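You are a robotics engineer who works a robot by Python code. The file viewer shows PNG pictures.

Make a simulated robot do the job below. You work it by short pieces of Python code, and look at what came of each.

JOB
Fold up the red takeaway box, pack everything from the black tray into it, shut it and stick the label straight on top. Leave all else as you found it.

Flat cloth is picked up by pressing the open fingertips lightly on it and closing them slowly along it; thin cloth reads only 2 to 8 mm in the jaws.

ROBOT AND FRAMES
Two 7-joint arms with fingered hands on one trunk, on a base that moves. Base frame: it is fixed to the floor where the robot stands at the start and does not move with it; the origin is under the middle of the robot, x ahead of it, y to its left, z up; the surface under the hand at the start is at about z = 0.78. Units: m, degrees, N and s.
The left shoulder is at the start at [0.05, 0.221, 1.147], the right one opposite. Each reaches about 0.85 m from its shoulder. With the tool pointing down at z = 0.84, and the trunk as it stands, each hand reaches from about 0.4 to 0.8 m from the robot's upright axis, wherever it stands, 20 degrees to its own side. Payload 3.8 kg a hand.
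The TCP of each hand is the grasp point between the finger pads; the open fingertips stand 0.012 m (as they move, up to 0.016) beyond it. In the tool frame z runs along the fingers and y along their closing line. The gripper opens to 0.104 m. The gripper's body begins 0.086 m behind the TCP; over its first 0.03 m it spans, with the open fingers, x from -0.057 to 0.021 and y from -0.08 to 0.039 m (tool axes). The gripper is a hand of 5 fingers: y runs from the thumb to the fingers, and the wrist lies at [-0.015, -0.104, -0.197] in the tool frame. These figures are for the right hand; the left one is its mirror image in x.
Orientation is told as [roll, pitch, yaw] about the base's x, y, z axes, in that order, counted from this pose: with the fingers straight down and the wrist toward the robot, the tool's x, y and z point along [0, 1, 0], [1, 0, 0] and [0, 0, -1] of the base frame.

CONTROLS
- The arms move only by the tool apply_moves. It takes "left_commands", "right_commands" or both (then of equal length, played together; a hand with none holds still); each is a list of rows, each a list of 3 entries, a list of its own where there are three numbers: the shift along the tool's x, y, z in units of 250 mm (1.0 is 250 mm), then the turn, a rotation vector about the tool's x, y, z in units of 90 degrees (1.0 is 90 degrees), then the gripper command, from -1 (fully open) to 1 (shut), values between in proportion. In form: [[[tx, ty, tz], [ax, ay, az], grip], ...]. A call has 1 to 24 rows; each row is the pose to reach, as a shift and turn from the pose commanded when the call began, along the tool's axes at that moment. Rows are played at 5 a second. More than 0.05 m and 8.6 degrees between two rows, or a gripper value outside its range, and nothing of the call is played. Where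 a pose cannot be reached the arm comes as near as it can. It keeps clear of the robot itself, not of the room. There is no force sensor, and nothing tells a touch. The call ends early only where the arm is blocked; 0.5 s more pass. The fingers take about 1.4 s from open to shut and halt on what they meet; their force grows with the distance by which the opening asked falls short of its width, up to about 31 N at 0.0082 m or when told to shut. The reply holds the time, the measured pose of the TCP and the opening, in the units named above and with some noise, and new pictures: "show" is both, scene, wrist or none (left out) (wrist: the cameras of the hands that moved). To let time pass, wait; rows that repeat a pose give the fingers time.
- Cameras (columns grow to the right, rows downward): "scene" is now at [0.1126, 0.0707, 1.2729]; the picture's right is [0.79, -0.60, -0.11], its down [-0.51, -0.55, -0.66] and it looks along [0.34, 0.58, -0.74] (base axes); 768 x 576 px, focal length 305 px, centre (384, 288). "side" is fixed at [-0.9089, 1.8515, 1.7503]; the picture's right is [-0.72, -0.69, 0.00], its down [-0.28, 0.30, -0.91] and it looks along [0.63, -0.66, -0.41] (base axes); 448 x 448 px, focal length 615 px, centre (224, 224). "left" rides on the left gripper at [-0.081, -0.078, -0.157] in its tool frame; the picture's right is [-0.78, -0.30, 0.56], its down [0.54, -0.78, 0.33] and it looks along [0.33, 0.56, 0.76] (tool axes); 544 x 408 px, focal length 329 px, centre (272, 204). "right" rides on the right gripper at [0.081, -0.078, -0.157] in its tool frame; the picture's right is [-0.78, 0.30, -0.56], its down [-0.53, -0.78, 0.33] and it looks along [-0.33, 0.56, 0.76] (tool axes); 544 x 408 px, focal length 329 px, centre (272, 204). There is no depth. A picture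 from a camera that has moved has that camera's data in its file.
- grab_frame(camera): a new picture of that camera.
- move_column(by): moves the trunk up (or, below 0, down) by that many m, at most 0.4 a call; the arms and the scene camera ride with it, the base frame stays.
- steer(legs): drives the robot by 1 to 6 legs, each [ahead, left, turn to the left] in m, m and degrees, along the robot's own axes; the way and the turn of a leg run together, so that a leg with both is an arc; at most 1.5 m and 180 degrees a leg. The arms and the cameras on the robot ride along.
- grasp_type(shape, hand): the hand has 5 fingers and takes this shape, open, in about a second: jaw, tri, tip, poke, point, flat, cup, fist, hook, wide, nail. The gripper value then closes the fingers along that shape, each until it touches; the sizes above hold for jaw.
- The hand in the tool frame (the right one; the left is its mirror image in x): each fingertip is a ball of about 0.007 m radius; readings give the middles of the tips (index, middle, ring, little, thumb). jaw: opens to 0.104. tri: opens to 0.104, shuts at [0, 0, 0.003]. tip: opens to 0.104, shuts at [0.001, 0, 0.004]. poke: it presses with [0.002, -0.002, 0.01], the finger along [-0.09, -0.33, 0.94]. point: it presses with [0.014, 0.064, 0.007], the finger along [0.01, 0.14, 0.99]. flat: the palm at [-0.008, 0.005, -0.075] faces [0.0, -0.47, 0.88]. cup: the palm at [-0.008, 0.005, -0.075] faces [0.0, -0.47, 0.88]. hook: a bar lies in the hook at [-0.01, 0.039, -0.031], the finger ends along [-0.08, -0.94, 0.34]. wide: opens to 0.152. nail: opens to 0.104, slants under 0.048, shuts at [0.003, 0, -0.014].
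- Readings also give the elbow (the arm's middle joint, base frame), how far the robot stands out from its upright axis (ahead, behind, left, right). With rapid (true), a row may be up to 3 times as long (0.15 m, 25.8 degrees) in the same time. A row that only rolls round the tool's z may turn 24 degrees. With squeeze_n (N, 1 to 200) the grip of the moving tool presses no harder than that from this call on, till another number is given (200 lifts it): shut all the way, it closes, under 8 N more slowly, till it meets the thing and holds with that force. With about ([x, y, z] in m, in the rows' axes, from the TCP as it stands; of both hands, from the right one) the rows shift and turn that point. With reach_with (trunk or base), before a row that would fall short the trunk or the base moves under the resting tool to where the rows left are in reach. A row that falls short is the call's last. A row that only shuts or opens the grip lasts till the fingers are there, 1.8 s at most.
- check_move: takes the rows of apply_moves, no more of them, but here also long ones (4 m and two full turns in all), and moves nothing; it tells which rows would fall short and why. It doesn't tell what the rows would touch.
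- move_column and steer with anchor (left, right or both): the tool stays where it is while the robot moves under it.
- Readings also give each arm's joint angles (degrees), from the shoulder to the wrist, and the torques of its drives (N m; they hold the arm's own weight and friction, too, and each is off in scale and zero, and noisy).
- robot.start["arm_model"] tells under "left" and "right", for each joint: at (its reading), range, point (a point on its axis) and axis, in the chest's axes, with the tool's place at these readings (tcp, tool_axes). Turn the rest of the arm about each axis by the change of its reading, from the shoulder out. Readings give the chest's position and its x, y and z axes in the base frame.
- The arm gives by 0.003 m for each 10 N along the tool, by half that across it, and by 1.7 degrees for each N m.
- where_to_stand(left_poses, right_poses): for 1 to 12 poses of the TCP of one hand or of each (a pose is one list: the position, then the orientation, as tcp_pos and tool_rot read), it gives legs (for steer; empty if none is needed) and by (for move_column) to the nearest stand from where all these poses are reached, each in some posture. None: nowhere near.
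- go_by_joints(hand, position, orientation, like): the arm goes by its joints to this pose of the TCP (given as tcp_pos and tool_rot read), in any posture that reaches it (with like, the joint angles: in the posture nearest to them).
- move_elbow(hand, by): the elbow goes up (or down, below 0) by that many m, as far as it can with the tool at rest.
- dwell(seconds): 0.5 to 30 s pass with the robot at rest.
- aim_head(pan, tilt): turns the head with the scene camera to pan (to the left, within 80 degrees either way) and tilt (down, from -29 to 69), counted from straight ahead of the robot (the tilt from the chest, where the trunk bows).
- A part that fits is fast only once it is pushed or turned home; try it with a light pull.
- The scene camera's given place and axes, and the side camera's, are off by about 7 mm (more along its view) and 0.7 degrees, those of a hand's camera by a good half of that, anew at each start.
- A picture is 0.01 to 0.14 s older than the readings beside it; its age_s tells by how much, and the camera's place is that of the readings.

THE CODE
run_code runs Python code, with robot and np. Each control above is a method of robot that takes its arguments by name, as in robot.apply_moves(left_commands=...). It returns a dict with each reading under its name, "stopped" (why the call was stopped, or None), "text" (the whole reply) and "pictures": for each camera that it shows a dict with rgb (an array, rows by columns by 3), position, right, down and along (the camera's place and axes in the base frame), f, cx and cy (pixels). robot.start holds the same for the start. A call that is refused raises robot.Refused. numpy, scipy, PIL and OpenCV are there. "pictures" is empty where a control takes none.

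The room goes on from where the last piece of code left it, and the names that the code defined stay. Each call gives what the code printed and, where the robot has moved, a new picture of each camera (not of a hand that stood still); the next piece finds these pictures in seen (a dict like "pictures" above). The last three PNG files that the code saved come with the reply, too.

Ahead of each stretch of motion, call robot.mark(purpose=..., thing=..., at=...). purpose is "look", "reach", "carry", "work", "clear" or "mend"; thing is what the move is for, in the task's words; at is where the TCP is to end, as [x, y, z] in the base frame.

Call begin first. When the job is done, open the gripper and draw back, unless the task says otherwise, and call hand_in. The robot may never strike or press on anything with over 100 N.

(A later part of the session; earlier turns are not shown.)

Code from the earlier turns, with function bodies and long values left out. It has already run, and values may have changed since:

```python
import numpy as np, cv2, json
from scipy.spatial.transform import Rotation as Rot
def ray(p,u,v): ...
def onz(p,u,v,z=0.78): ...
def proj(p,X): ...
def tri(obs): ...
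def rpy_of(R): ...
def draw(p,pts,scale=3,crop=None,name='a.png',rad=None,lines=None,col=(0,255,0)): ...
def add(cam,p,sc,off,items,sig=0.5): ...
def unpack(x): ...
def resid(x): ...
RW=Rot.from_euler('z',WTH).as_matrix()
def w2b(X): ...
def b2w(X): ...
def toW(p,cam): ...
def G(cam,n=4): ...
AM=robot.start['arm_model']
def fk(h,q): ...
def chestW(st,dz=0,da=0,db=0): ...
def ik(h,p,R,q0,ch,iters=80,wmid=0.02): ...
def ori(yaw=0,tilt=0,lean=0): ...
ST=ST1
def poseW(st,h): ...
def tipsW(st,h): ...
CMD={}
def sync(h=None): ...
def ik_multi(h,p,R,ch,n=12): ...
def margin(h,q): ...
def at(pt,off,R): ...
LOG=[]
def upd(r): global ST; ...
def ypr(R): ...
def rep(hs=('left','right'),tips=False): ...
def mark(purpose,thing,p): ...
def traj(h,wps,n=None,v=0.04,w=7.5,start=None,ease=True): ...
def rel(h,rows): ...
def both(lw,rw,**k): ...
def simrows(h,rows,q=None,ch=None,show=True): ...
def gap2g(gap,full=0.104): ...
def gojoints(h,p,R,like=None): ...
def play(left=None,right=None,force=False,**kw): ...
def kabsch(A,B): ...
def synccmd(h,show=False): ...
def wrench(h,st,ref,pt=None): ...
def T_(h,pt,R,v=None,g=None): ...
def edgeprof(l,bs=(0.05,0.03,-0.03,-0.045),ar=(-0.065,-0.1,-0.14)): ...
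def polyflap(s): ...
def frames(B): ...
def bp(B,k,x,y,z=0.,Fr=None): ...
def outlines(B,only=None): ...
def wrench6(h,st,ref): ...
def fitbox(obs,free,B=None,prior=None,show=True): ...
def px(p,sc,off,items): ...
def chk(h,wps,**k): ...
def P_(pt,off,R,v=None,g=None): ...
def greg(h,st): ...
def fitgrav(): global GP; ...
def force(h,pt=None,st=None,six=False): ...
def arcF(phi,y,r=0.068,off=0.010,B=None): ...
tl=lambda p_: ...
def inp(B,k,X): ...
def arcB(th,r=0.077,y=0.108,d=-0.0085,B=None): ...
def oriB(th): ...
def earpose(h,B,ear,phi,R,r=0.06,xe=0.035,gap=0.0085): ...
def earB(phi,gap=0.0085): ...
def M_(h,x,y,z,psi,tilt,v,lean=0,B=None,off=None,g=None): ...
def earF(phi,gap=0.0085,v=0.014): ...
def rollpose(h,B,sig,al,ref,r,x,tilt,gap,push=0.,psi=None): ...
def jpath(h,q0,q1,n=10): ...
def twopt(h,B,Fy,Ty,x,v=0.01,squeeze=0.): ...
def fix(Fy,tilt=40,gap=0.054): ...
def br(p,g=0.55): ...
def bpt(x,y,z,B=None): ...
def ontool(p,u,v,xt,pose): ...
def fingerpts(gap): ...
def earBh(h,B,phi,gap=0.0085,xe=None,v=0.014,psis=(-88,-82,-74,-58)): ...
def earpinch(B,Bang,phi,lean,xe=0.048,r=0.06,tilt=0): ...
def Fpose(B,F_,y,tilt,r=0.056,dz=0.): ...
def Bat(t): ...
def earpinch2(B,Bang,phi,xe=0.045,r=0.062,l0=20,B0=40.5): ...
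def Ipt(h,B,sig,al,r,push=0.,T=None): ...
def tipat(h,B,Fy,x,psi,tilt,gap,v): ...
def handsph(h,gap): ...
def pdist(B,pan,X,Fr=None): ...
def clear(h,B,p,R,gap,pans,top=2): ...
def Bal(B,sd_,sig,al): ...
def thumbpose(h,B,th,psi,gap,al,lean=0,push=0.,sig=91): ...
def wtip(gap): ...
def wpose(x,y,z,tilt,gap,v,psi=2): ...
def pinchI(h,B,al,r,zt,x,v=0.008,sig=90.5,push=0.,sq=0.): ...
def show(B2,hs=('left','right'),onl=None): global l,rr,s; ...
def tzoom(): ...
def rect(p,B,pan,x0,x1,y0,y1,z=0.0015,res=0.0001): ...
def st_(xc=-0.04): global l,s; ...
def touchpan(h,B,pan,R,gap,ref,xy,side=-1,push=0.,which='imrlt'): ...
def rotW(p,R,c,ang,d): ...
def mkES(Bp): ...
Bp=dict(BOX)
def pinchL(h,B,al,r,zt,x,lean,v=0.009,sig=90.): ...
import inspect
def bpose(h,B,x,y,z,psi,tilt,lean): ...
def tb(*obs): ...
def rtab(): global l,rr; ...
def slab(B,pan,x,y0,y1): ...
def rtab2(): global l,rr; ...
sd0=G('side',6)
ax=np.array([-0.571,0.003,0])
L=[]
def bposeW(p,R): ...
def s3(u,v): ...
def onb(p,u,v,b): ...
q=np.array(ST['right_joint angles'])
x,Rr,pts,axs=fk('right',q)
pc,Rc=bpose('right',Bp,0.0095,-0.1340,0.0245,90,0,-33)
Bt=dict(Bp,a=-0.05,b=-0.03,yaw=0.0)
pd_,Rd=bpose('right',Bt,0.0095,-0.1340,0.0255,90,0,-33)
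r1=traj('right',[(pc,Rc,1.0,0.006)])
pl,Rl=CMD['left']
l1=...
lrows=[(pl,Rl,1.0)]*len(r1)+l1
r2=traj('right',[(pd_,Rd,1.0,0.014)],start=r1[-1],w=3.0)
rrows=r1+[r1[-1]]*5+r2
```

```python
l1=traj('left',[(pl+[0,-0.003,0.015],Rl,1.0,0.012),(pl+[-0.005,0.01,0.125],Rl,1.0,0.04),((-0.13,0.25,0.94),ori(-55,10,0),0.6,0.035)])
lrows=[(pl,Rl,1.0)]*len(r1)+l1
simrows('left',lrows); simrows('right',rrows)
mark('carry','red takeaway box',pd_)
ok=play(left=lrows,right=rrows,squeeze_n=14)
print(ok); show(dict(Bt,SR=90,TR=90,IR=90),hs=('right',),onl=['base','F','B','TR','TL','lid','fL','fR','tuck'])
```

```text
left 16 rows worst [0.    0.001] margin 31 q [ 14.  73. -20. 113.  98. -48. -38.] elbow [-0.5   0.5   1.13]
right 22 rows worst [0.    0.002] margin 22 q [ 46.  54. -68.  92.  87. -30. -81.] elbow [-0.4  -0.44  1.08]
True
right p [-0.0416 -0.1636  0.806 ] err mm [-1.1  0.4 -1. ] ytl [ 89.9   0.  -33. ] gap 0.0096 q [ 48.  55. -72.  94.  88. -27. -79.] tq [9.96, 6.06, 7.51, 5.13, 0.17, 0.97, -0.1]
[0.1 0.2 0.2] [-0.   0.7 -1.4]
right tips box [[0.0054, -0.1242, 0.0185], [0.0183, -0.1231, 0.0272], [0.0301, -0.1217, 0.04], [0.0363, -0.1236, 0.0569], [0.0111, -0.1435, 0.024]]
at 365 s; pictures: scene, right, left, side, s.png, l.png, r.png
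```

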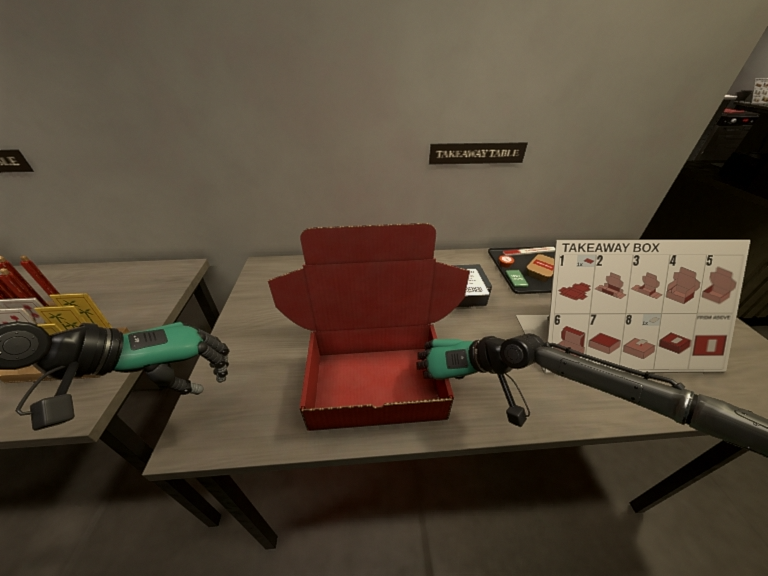

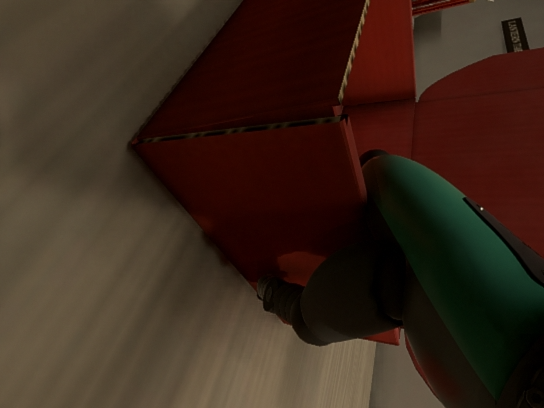

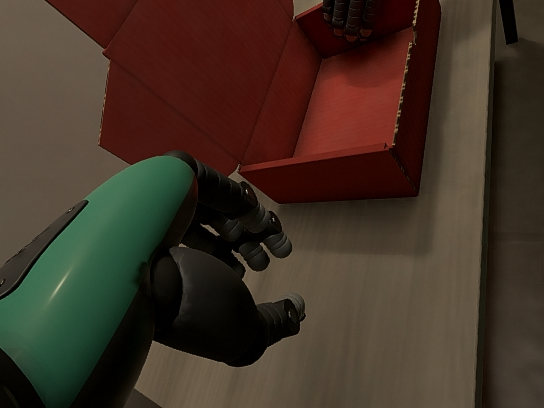

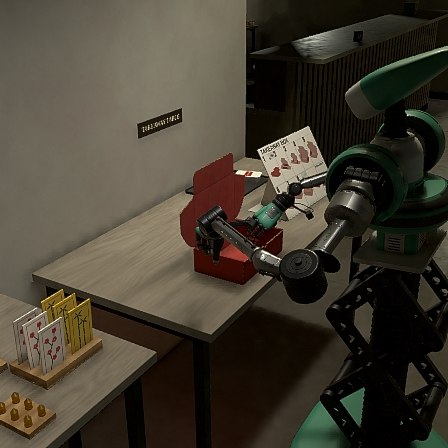

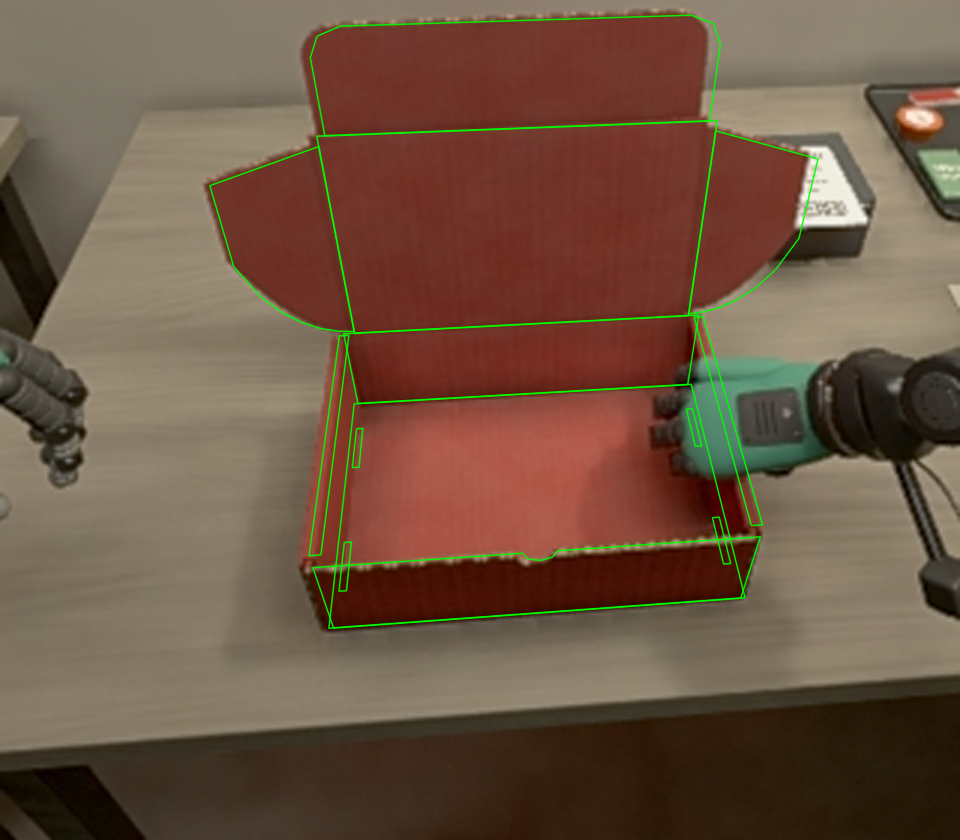

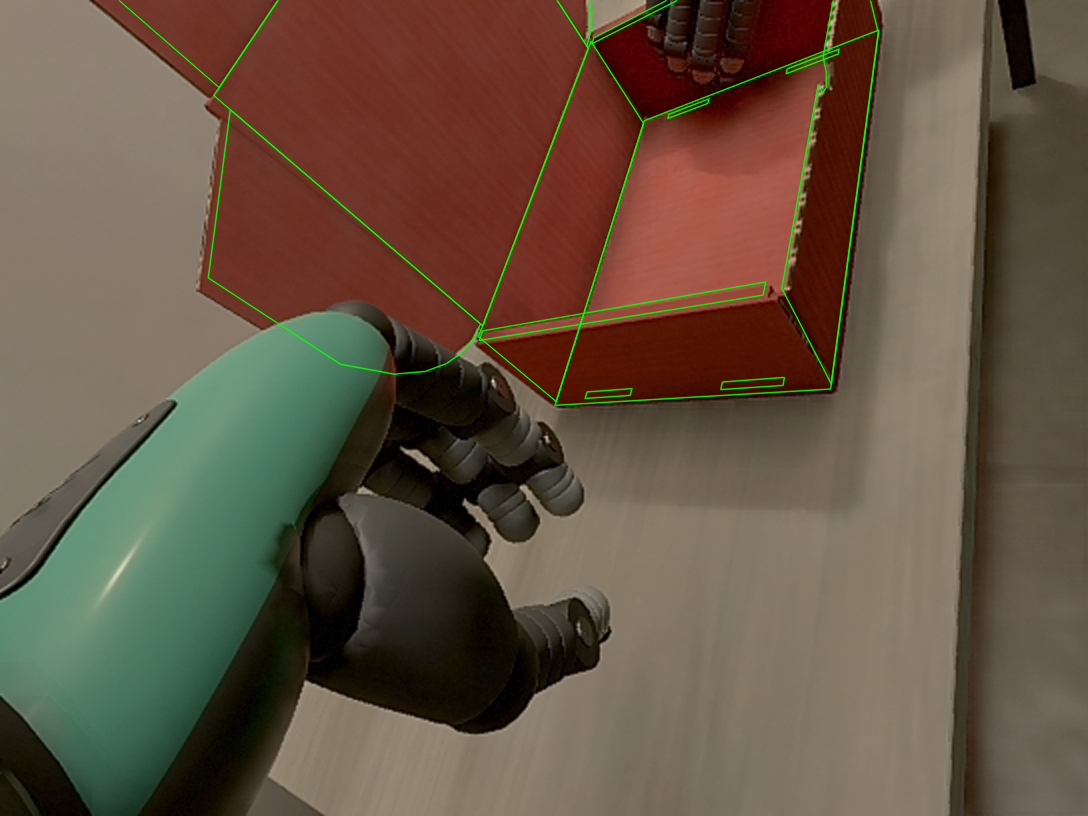

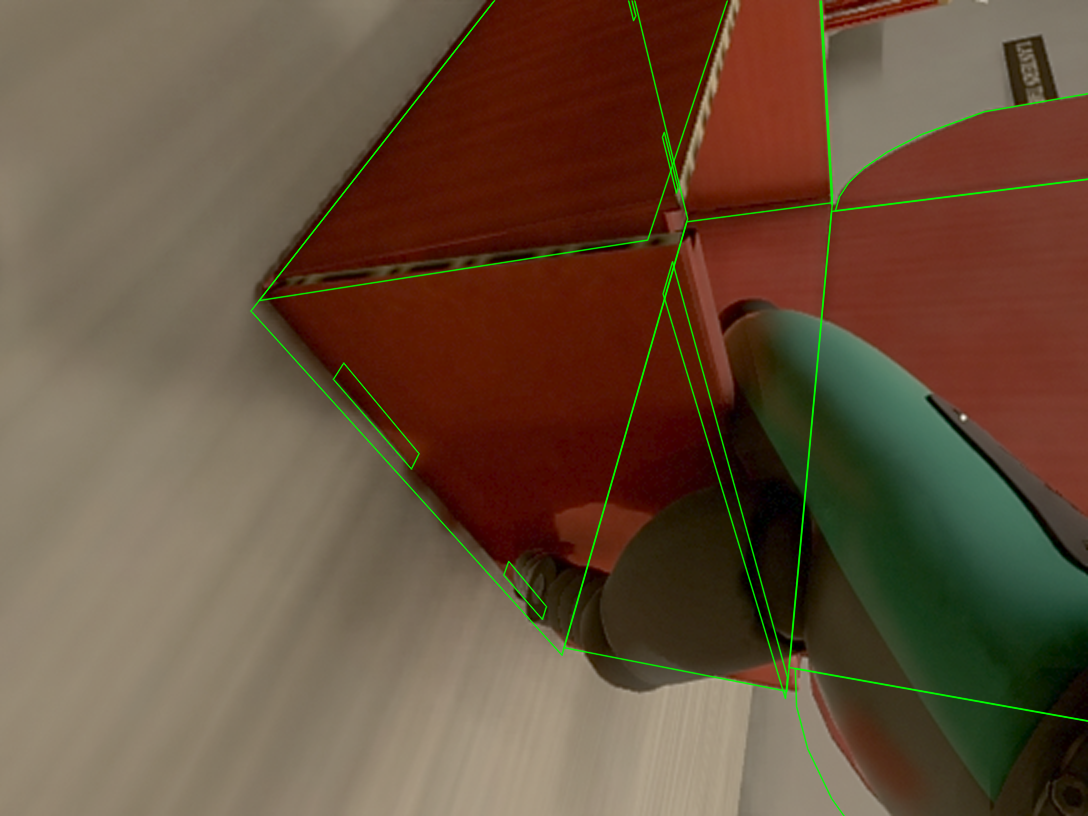

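```python
def chest_at(a,b,psi,z):
    pit=max(8.1+(z-1.152)*(3.8-8.1)/0.073,0); xo=0.0105+(min(z,1.29)-1.152)*(-0.0087-0.0105)/0.073
    Rz=Rot.from_euler('z',psi,degrees=True).as_matrix()
    return np.array([a,b,z])+Rz@[xo,0,0],Rz@Rot.from_euler('y',pit,degrees=True).as_matrix()
C_O=np.array([-0.058,-0.405,0.78]); C_U=np.array([0.118,0,0.26]); C_L=np.linalg.norm(C_U); C_U=C_U/C_L; C_V=np.array([0,-1.,0]); C_W=0.425
def dcard(X):
    X=np.atleast_2d(X); d=X-C_O; u=np.clip(d@C_U,0,C_L); v=np.clip(d@C_V,0,C_W)
    return np.linalg.norm(d-u[:,None]*C_U-v[:,None]*C_V,axis=1)
def armsph(h,pts,p,R):
    X=[];r=[]
    for t in np.linspace(0,1,7): X.append(pts[1]*(1-t)+pts[3]*t); r.append(0.05)
    X.append(pts[3]); r.append(0.07)
    for t in np.linspace(0.1,1,9): X.append(pts[3]*(1-t)+pts[5]*t); r.append(0.035)
    X.append(pts[5]); r.append(0.048); X.append(pts[6]); r.append(0.045)
    sx=1 if h=='right' else -1
    for t in ((0.081*sx,-0.078,-0.157),): X.append(p+R@t); r.append(0.032)
    for t in ((-0.015*sx,-0.07,-0.15),(-0.015*sx,-0.03,-0.11),(-0.015*sx,0.0,-0.08)): X.append(p+R@t); r.append(0.05)
    return np.array(X),np.array(r)
def ikE(h,p,R,q0,ch,eg,iters=60):
    """IK that also draws the elbow toward direction eg"""
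    cp,cR=ch; pc=cR.T@(np.asarray(p)-cp); Rc=cR.T@R; ec=cR.T@np.asarray(eg,float)
    rg=np.array(AM[h]['range']); q=np.array(q0,float); mid=rg.mean(1); hw=(rg[:,1]-rg[:,0])/2
    for it in range(iters):
        x,Rr,pts,axs=fk(h,q)
        e=np.r_[pc-x,0.25*Rot.from_matrix(Rc@Rr.T).as_rotvec()]
        J=np.r_[np.cross(axs,x-pts).T,0.25*axs.T]; Ji=J.T@np.linalg.inv(J@J.T+1e-4*np.eye(6))
        g=-((q-mid)/hw)**9*0.5
        g[:3]+=np.cross(axs[:3],pts[3]-pts[:3])@ec*(2.0 if it<iters-8 else 0)
        dq=np.degrees(Ji@e+(np.eye(7)-Ji@J)@g); m=np.abs(dq).max()
        if m>12:dq*=12/m
        q=np.clip(q+dq,rg[:,0]+2,rg[:,1]-2)
    x,Rr,pts,axs=fk(h,q)
    return q,np.linalg.norm(pc-x)+0.25*np.linalg.norm(Rot.from_matrix(Rc@Rr.T).as_rotvec()),pts@cR.T+cp
ITEMS=dict(chop=((0.46,-0.60,0.795),0,10),chil=((0.39,-0.5,0.805),10,5),wipe=((0.31,-0.5,0.795),10,0),dump=((0.35,-0.6,0.81),0,5),rice=((0.36,-0.77,0.81),-10,5),boxfar=((-0.05,0.05,0.80),80,10),boxnear=((-0.05,-0.1,0.80),80,0))
q00=np.array([30,70,-60,60,60,-30,-40.])
import time; t0=time.time()
for psi,z in ((60,1.225),(75,1.225),(90,1.225),(75,1.28)):
  for b in (-0.55,-0.62):
    a=-0.202-0.03-(0.15*np.cos(np.radians(psi))+0.125*np.sin(np.radians(psi))); ch=chest_at(a,b,psi,z); o=[]
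    for k,(p,yw,tl) in ITEMS.items():
        R=ori(yw,tl,0); q,e,pts=ikE('right',p,R,q00,ch,(0,0,1)); X,r_=armsph('right',pts,np.array(p),R)
        o.append('%s e%.3f c%.3f el%d m%d'%(k,e,(dcard(X)-r_).min(),q[3],margin('right',q)))
    print(psi,z,round(a,3),b,pts[1].round(2),' | '.join(o))
print(time.time()-t0)
```

```text
60 1.225 -0.415 -0.55 [-0.21 -0.63  1.22] chop e0.000 c0.054 el49 m43 | chil e0.000 c0.074 el69 m41 | wipe e0.000 c0.058 el88 m55 | dump e0.000 c0.087 el86 m37 | rice e0.000 c0.082 el79 m41 | boxfar e0.000 c0.106 el25 m22 | boxnear e0.000 c0.057 el81 m32
60 1.225 -0.415 -0.62 [-0.21 -0.7   1.22] chop e0.000 c0.044 el45 m42 | chil e0.000 c0.063 el63 m39 | wipe e0.000 c0.061 el82 m39 | dump e0.000 c0.065 el84 m59 | rice e0.000 c0.090 el83 m41 | boxfar e0.072 c0.154 el6 m4 | boxnear e0.000 c0.062 el59 m35
75 1.225 -0.392 -0.55 [-0.17 -0.58  1.22] chop e0.000 c0.119 el65 m31 | chil e0.000 c0.125 el83 m39 | wipe e0.000 c0.091 el99 m37 | dump e0.000 c0.098 el96 m35 | rice e0.000 c0.081 el83 m14 | boxfar e0.000 c0.055 el63 m34 | boxnear e0.000 c0.050 el98 m33
75 1.225 -0.392 -0.62 [-0.17 -0.65  1.22] chop e0.000 c0.112 el65 m50 | chil e0.000 c0.125 el80 m35 | wipe e0.000 c0.093 el96 m39 | dump e0.000 c0.104 el96 m34 | rice e0.000 c0.096 el90 m25 | boxfar e0.000 c0.103 el18 m16 | boxnear e0.000 c0.050 el81 m34
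90 1.225 -0.357 -0.55 [-0.14 -0.52  1.22] chop e0.000 c0.105 el73 m7 | chil e0.000 c0.133 el93 m21 | wipe e0.000 c0.096 el107 m23 | dump e0.000 c0.097 el101 m12 | rice e0.038 c0.085 el84 m2 | boxfar e0.000 c0.075 el83 m35 | boxnear e0.000 c0.066 el112 m31
90 1.225 -0.357 -0.62 [-0.14 -0.59  1.22] chop e0.000 c0.143 el76 m11 | chil e0.000 c0.141 el92 m34 | wipe e0.000 c0.101 el106 m32 | dump e0.000 c0.108 el104 m22 | rice e0.000 c0.093 el93 m5 | boxfar e0.000 c0.053 el61 m36 | boxnear e0.000 c0.055 el97 m35
75 1.28 -0.392 -0.55 [-0.17 -0.59  1.28] chop e0.000 c0.107 el51 m42 | chil e0.000 c0.123 el72 m49 | wipe e0.000 c0.093 el89 m36 | dump e0.000 c0.104 el86 m24 | rice e0.019 c0.083 el75 m2 | boxfar e0.000 c0.091 el42 m37 | boxnear e0.000 c0.073 el86 m33
75 1.28 -0.392 -0.62 [-0.17 -0.66  1.28] chop e0.000 c0.104 el50 m48 | chil e0.000 c0.116 el68 m55 | wipe e0.000 c0.088 el85 m58 | dump e0.000 c0.106 el86 m32 | rice e0.001 c0.105 el81 m14 | boxfar e0.043 c0.136 el12 m10 | boxnear e0.000 c0.073 el67 m35
4.9407408237457275
at 365 s; pictures: none, as the robot has not moved
```

```python
def robW(st=None):
    x,y,hd=(st or ST)['robot x, y, heading']; p=b2w([x,y,0]); return p[0],p[1],hd-np.degrees(np.arctan2(RW[1,0],RW[0,0]))
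print(robW())
STAND=(-0.41,-0.52,70.)
def Tst(s_): return np.array([s_[0],s_[1],0]),Rot.from_euler('z',s_[2],degrees=True).as_matrix()
def restand(p,R,s_from,s_to):
    p0,R0=Tst(s_from); p1,R1=Tst(s_to); M=R1@R0.T
    return p1+M@(np.asarray(p)-p0),M@R
hov=(np.array([0.27,-0.55,1.12]),ori(5,-15,0))
ph,Rh=restand(*hov,STAND,robW()); print(ph.round(3),ypr(Rh))
p0,R0=CMD['right']
wps=[(p0+[0,0,-0.003],R0,gap2g(0.036),0.01),(p0+[-0.005,0,0.10],ori(85,0,-22),gap2g(0.04),0.035),((-0.10,-0.27,1.03),ori(35,0,-8),gap2g(0.07),0.045),((-0.19,-0.46,1.10),ori(-20,-8,0),-1,0.045),(ph,Rh,-1,0.045)]
rows=traj('right',wps,w=8.3); print(len(rows))
out=simrows('right',rows)
for (q,pts),(p,R,g) in list(zip(out,rows))[::3]+[(out[-1],rows[-1])]:
    X,r_=armsph('right',pts,p,R); print(q.round(),pts[3].round(2),'wrist',np.linalg.norm(pts[5]-pts[1]).round(2),'card',(dcard(X)-r_).min().round(3),dcard(p).round(3))
chS=chest_at(*STAND,1.225); qh=out[-1][0]
for k,(p,yw,tl) in ITEMS.items():
    if 'box' in k: continue
    rw_=traj('right',[((p[0],p[1],0.92),ori(yw,tl,0),0),(p,None,0)],start=(hov[0],hov[1],0))
    o=simrows('right',rw_,q=qh,ch=chS,show=False); q,pts=o[-1]; X,r_=armsph('right',pts,np.array(p),ori(yw,tl,0)); print(k,q.round(),pts[3].round(2),(dcard(X)-r_).min().round(3))
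```

```text
(np.float64(-0.5714109865249851), np.float64(0.0027084101341977693), np.float64(0.5828549330776784))
[-0.36  -0.644  1.12 ] [-64.4 -15.    0. ]
25
right 25 rows worst [0.    0.002] margin 16 q [ 71. 131. -63. 105.  92. -79.  43.] elbow [-0.69 -0.46  1.3 ]
[ 48.  55. -70.  93.  88. -28. -80.] [-0.39 -0.44  1.09] wrist 0.47 card 0.155 [0.241]
[ 50.  56. -67.  97.  85. -36. -70.] [-0.39 -0.45  1.1 ] wrist 0.45 card 0.164 [0.241]
[ 56.  63. -62. 107.  83. -48. -45.] [-0.4  -0.47  1.14] wrist 0.42 card 0.182 [0.228]
[ 58.  75. -57. 118.  77. -52. -13.] [-0.44 -0.49  1.18] wrist 0.37 card 0.173 [0.201]
[ 61.  86. -53. 123.  78. -60.  11.] [-0.49 -0.51  1.21] wrist 0.35 card 0.164 [0.191]
[ 62. 101. -51. 125.  83. -63.  26.] [-0.55 -0.51  1.26] wrist 0.34 card 0.185 [0.208]
[ 63. 111. -50. 120.  88. -70.  37.] [-0.6  -0.5   1.28] wrist 0.36 card 0.236 [0.257]
[ 68. 127. -58. 116.  92. -72.  41.] [-0.66 -0.47  1.3 ] wrist 0.38 card 0.326 [0.345]
[ 71. 131. -63. 105.  92. -79.  43.] [-0.69 -0.46  1.3 ] wrist 0.43 card 0.402 [0.416]
[ 71. 131. -63. 105.  92. -79.  43.] [-0.69 -0.46  1.3 ] wrist 0.43 card 0.402 [0.416]
chop [  53.   90. -111.   56.   29.  -11.  118.] [ 0.09 -0.66  1.2 ] 0.09
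chil [  57.   97. -102.   78.   36.  -22.   97.] [ 0.08 -0.67  1.22] 0.098
wipe [  59.  103. -105.   95.   32.  -30.  102.] [ 0.07 -0.7   1.24] 0.072
dump [  74.  112. -120.   90.   26.  -28.  106.] [ 0.04 -0.74  1.24] 0.072
rice [  94.  128. -131.   77.   44.  -20.   74.] [-0.02 -0.8   1.2 ] 0.045
at 365 s; pictures: none, as the robot has not moved
```

```python
def camat(h,p,R):
    sx=1 if h=='right' else -1
    rt=np.array([-0.78,0.30*sx,-0.56*sx]); dn=np.array([-0.535*sx,-0.78,0.33]); al=np.array([-0.33*sx,0.56,0.76])
    return dict(position=p+R@[0.081*sx,-0.078,-0.157],right=R@rt,down=R@dn,along=R@al,f=329,cx=272,cy=204)
tray=[(0.24,-0.465),(0.49,-0.465),(0.49,-0.88),(0.24,-0.88)]
for p,R in (((0.27,-0.55,1.12),ori(5,-15,0)),((0.27,-0.62,1.12),ori(-10,-15,0)),((0.27,-0.65,1.10),ori(-20,-10,0)),((0.28,-0.65,1.10),ori(-30,-15,0)),((0.28,-0.6,1.10),ori(-30,-10,10)),((0.28,-0.6,1.10),ori(-15,-15,-15))):
    c=camat('right',np.array(p),R); print(p,ypr(R),[proj(c,np.array([a,b,0.79])).round().tolist() for a,b in tray])
```

```text
(0.27, -0.55, 1.12) [  5. -15.   0.] [[100.0, 237.0], [206.0, 111.0], [372.0, 253.0], [315.0, 376.0]]
(0.27, -0.62, 1.12) [-10. -15.   0.] [[37.0, 237.0], [121.0, 75.0], [338.0, 189.0], [304.0, 319.0]]
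(0.27, -0.65, 1.1) [-20. -10.   0.] [[-21.0, 278.0], [47.0, 83.0], [307.0, 168.0], [296.0, 308.0]]
(0.28, -0.65, 1.1) [-30. -15.   0.] [[-2.0, 294.0], [18.0, 85.0], [304.0, 133.0], [308.0, 274.0]]
(0.28, -0.6, 1.1) [-30. -10.  10.] [[82.0, 332.0], [94.0, 146.0], [342.0, 164.0], [363.0, 301.0]]
(0.28, -0.6, 1.1) [-15. -15. -15.] [[-33.0, 226.0], [60.0, 19.0], [300.0, 160.0], [266.0, 288.0]]
at 365 s; pictures: none, as the robot has not moved
```

```python
STAND=(-0.412,-0.52,66.)
hov=(np.array([0.26,-0.62,1.12]),ori(-8,-14,0))
ph,Rh=restand(*hov,STAND,robW()); print(ph.round(3),ypr(Rh))
p0,R0=CMD['right']
rows=traj('right',[(p0+[0,0,-0.003],R0,1.0,0.01)])
rows+=[(rows[-1][0],R0,gap2g(0.034))]
rows+=traj('right',[(p0+[-0.003,0,0.10],ori(86,0,-24),gap2g(0.04),0.035),((-0.07,-0.27,1.02),ori(35,0,-8),gap2g(0.07),0.045),((-0.16,-0.49,1.10),ori(-25,-4,0),-1,0.045),(ph,Rh,-1,0.045)],w=8.3,start=rows[-1]); print(len(rows))
out=simrows('right',rows)
print(min((dcard(armsph('right',pts,p,R)[0])-armsph('right',pts,p,R)[1]).min() for (q,pts),(p,R,g) in zip(out,rows)))
mark('reach','things on the black tray',ph)
ok=play(right=rows); print(ok)
rep(['right'],False); print(b2w(ST['right_elbow']).round(3))
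s=G('scene',4); l=G('left',4)
draw(br(s,0.65),[],4,(250,210,490,450),'s.png'); draw(br(l,0.6),[],4,(230,0,460,210),'l.png')
```

```text
[-0.383 -0.65   1.12 ] [-73.4 -14.    0. ]
26
right 26 rows worst [0.    0.002] margin 13 q [ 73. 134. -65. 107.  89. -80.  51.] elbow [-0.7  -0.45  1.3 ]
0.13605707943393658
True
right p [-0.3846 -0.6496  1.12  ] err mm [-1.8  0.4  0. ] ytl [-73.8 -13.9   0.2] gap 0.0989 q [ 75. 134. -65. 107.  88. -81.  51.] tq [-2.84, 5.56, 8.15, 0.39, -0.48, 0.44, -0.1]
[-0.703 -0.448  1.295]
at 373 s; pictures: scene, right, side, s.png, l.png
```

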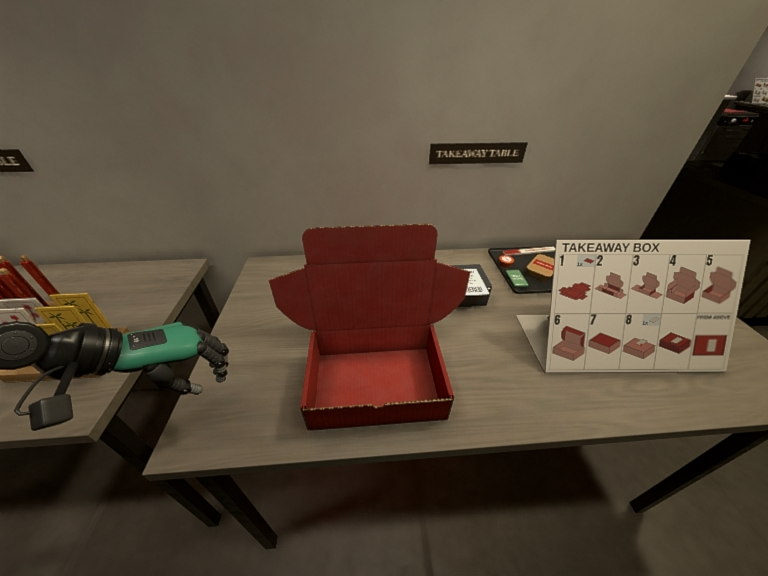

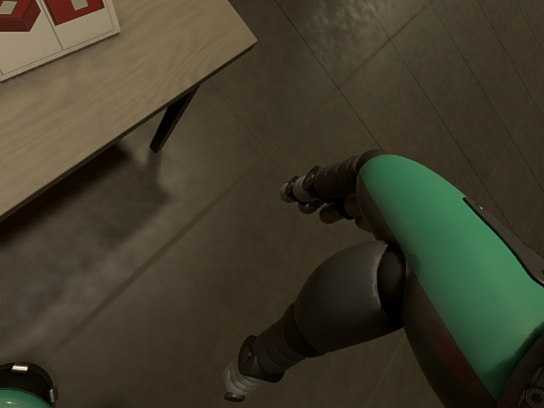

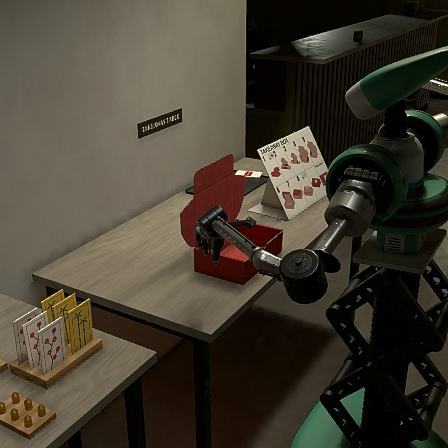

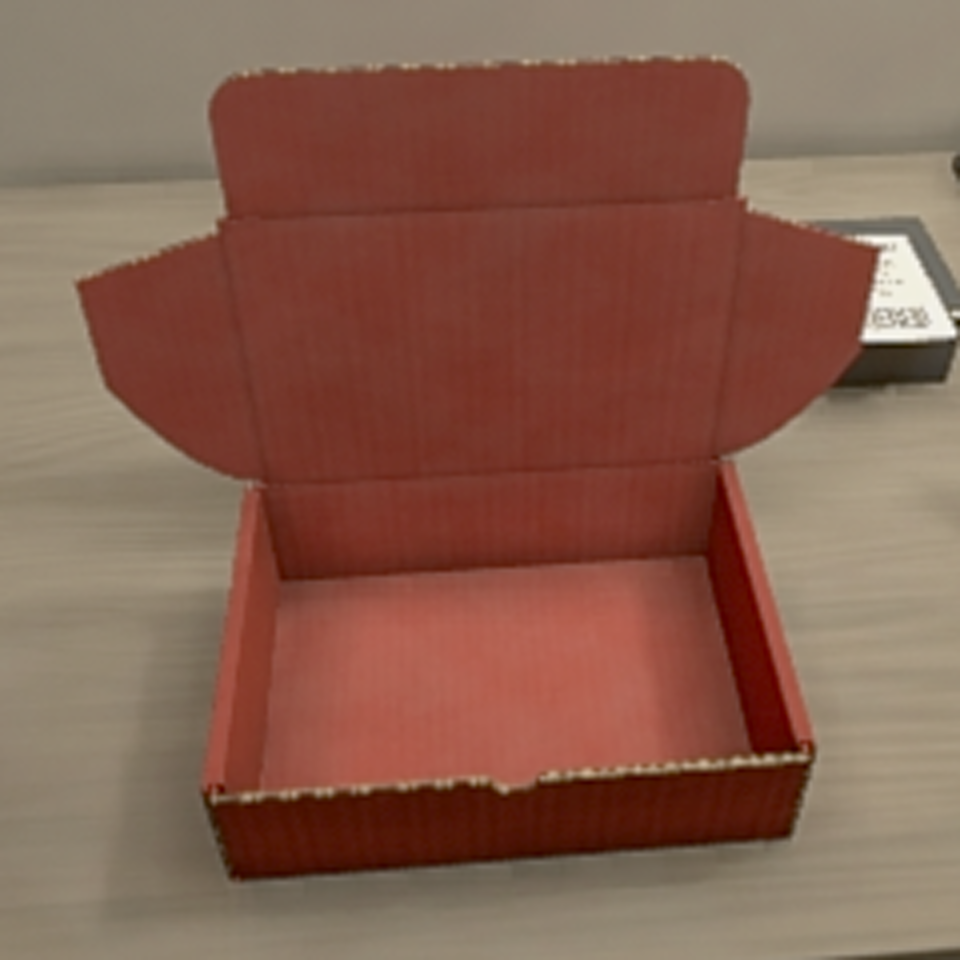

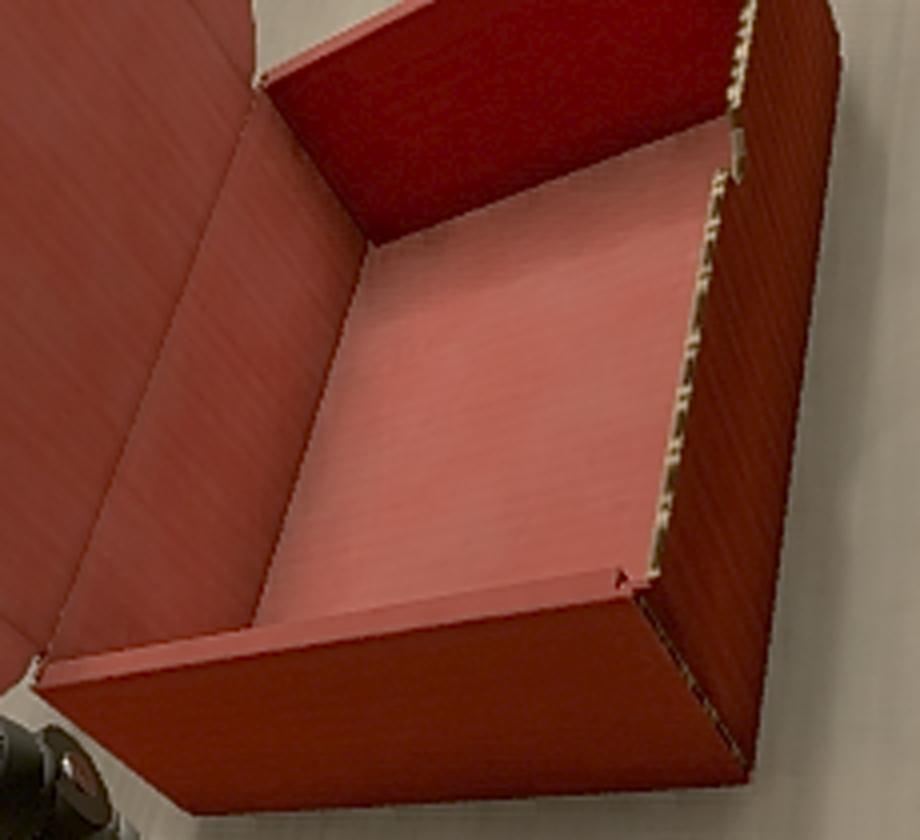

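```python
s=G('scene',8); sd1=G('side',8); S_FRONT=s; L_FRONT=l
print(tri([(s,555.5,239.5),(sd1,257.3,150)]),tri([(s,749,239.5),(sd1,308.5,125.5)]))
obs=px(s,4,(250,210),[('fL',.1465,.073,77,283),('fR',.1465,-.073,880,250),('lid',.181,.127,218,220),('lid',.181,-.127,746,199),('F',-.082,.135,213,799),('F',-.082,-.135,808,757),('base',-.0935,.1395,232,880),('base',-.0935,-.1395,793,836)])
obs+=px(l,4,(230,0),[('F',-.082,.135,652,578),('base',-.0935,.1395,748,783),('base',.0935,.1395,192,815),('base',-.0935,-.1395,841,58)])
Bp=fitbox(obs,['a','b','yaw','F','B','lid'],B=dict(Bt,SR=90,TR=90,IR=90,eFR=90,eBR=90))
BOX=dict(Bp)
def twist(d,th):
    t=np.radians(th); k=(t/2)/np.sin(t/2) if abs(t)>1e-6 else 1; c,s_=np.cos(-t/2),np.sin(-t/2)
    return [float(k*(c*d[0]-s_*d[1])),float(k*(s_*d[0]+c*d[1])),float(th)]
def legto(tgt,st=None):
    a,b,ps=robW(st); c,s_=np.cos(np.radians(ps)),np.sin(np.radians(ps)); da,db=tgt[0]-a,tgt[1]-b
    return twist((c*da+s_*db,-s_*da+c*db),tgt[2]-ps)
print(legto((-0.52,-0.50,66)))
draw(br(s,0.65),[],10,(480,235,565,305),'s.png')
draw(br(sd1,0.65),[],10,(180,150,280,215),'r.png')
```

```text
(array([ 0.0932, -0.4192,  1.0471]), [array([-0.1,  0.9]), array([-0.2, -0.4])]) (array([ 0.0559, -0.8187,  1.0537]), [array([-0.1,  0.6]), array([-0.2, -0.2])])
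{'a': -0.0498, 'b': -0.0285, 'yaw': 0.3153, 'F': 86.2485, 'B': 78.5153, 'lid': 16.6098} res 1.2 
[-0.24611333021329063, -0.47374380274662525, 65.41714506692232]
at 373 s; pictures: s.png, r.png
```

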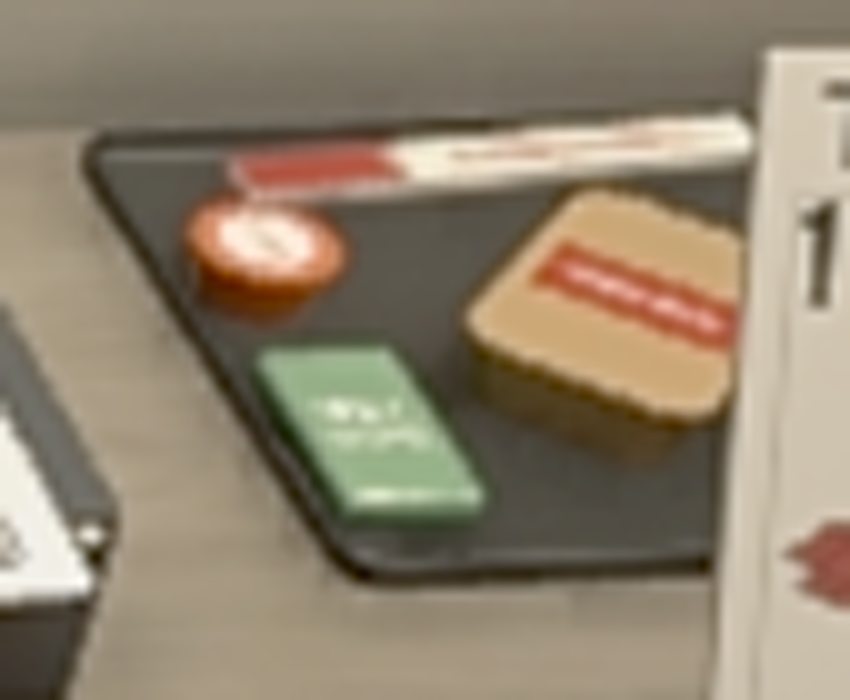

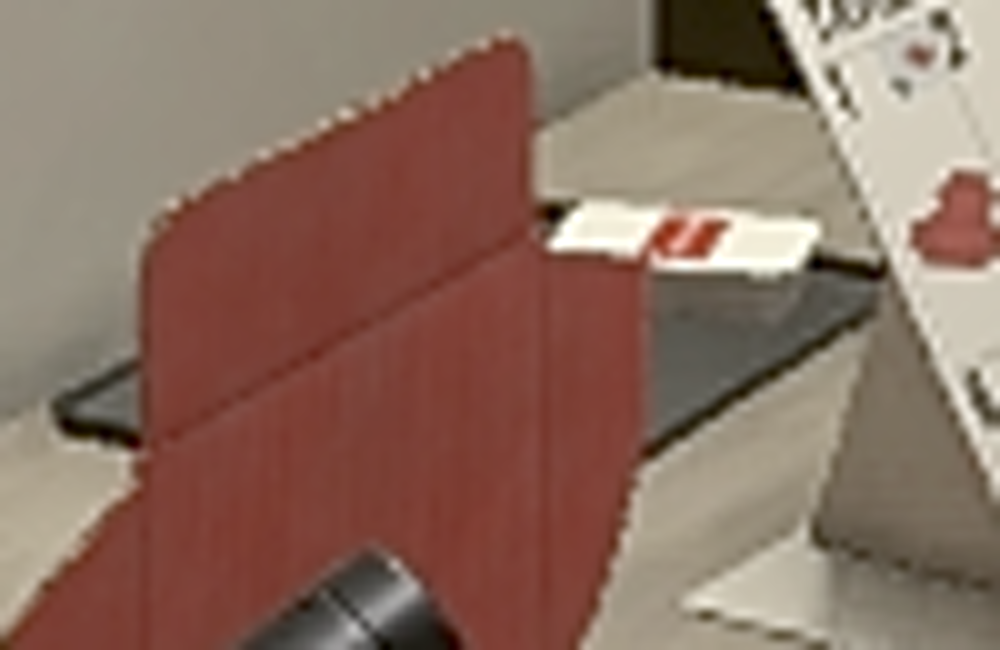

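```python
obs2=obs+px(l,4,(230,0),[('B',.083,-.127,256,92),('B',.083,.127,50,650)])+px(s,4,(250,210),[('B',.083,.127,268,486),('B',.083,-.127,714,462)])
Bp=fitbox(obs2,['a','b','yaw','F','B','lid'],B=dict(Bp,B=90,lid=0)); BOX=dict(Bp)
C_O=np.array([-0.062,-0.410,0.78]); C_U=np.array([0.142,0,0.273]); C_L=np.linalg.norm(C_U); C_U=C_U/C_L; C_W=0.415
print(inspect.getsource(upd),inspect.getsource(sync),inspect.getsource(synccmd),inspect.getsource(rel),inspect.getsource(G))
mark('reach','things on the black tray',hov[0])
r=upd(robot.steer(legs=[legto((-0.53,-0.50,66))])); print(r['stopped'],robW()); sync('left'); sync('right'); rep(['left','right'],False)
RA1=G('right',4); draw(br(RA1,0.65),[],2,None,'r.png')
```

```text
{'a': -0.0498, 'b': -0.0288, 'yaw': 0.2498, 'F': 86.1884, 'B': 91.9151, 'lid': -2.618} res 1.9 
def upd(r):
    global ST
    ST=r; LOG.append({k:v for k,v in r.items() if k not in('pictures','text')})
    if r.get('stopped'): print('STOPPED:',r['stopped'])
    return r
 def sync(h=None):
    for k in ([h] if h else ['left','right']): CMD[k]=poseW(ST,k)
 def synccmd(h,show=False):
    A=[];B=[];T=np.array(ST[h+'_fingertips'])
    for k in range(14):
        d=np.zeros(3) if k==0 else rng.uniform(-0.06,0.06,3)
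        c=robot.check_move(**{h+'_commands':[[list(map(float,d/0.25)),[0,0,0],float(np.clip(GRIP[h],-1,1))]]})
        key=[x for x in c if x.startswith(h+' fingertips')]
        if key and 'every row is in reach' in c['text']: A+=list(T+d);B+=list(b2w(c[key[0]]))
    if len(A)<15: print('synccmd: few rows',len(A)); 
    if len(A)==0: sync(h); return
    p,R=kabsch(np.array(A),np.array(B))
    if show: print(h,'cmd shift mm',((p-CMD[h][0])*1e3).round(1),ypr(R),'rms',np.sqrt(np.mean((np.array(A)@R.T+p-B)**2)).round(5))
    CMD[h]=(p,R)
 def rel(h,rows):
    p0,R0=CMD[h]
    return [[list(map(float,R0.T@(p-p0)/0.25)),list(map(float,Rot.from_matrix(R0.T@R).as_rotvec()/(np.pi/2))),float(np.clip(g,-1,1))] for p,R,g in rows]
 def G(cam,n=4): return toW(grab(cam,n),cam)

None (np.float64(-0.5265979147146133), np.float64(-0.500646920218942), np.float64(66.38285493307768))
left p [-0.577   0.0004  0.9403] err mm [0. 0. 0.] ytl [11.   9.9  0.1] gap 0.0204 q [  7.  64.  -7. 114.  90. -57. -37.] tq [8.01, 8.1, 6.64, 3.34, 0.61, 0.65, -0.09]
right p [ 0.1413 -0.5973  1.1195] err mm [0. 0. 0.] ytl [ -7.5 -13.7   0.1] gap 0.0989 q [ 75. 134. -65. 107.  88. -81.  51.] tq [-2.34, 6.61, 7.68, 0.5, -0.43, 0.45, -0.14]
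at 377 s; pictures: scene, right, left, side, r.png
```

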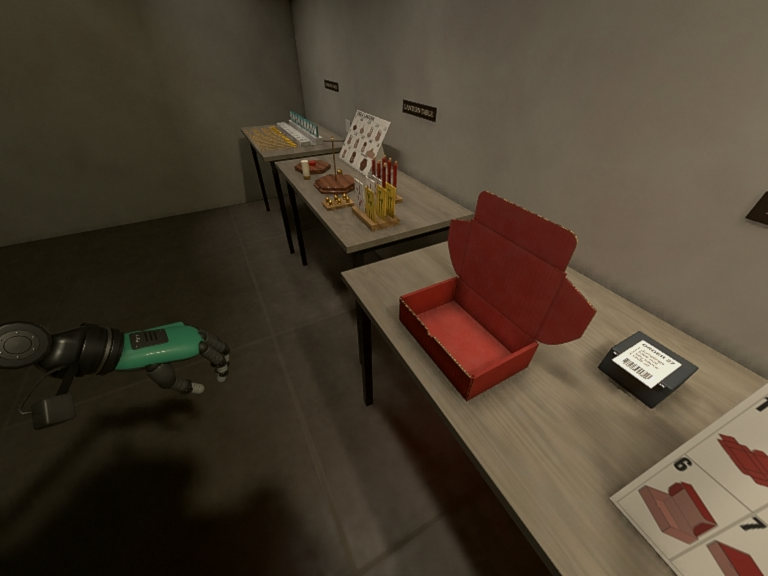

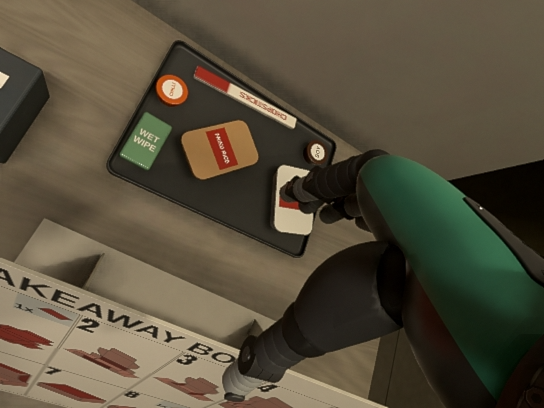

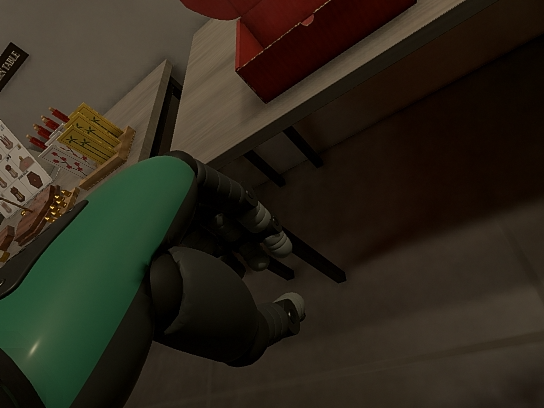

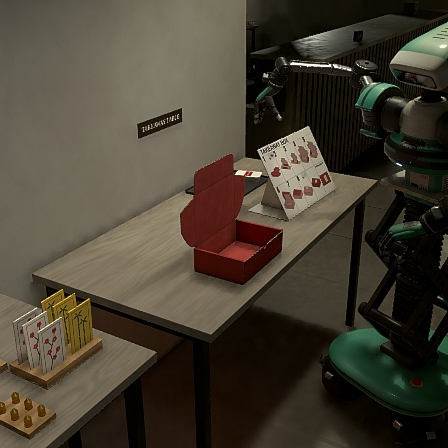

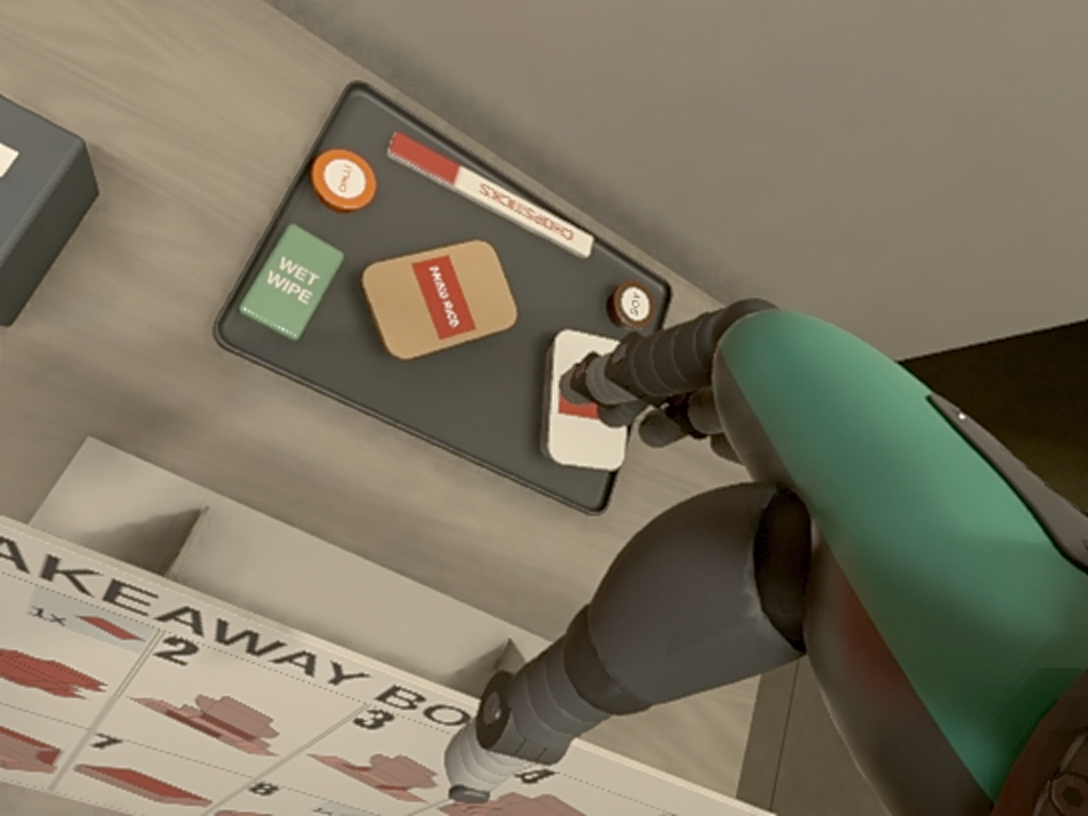

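```python
RA1=G('right',8); SA1=G('scene',8); SD2=G('side',6)
draw(br(RA1,0.6),[],5,(100,30,350,265),'r.png')
draw(br(SA1,0.6),[],8,(585,315,710,420),'s.png')
L=[np.array([Tst(robW())[0]+Tst(robW())[1]@[x,y,z] for x,y in ((.15,.125),(.15,-.125),(-.195,-.125),(-.195,.125),(.15,.125))]) for z in (0.77,0.455)]
draw(br(SD2,0.45),[],5,(300,160,448,400),'l.png',lines=L)
```

```text
at 377 s; pictures: r.png, s.png, l.png
```

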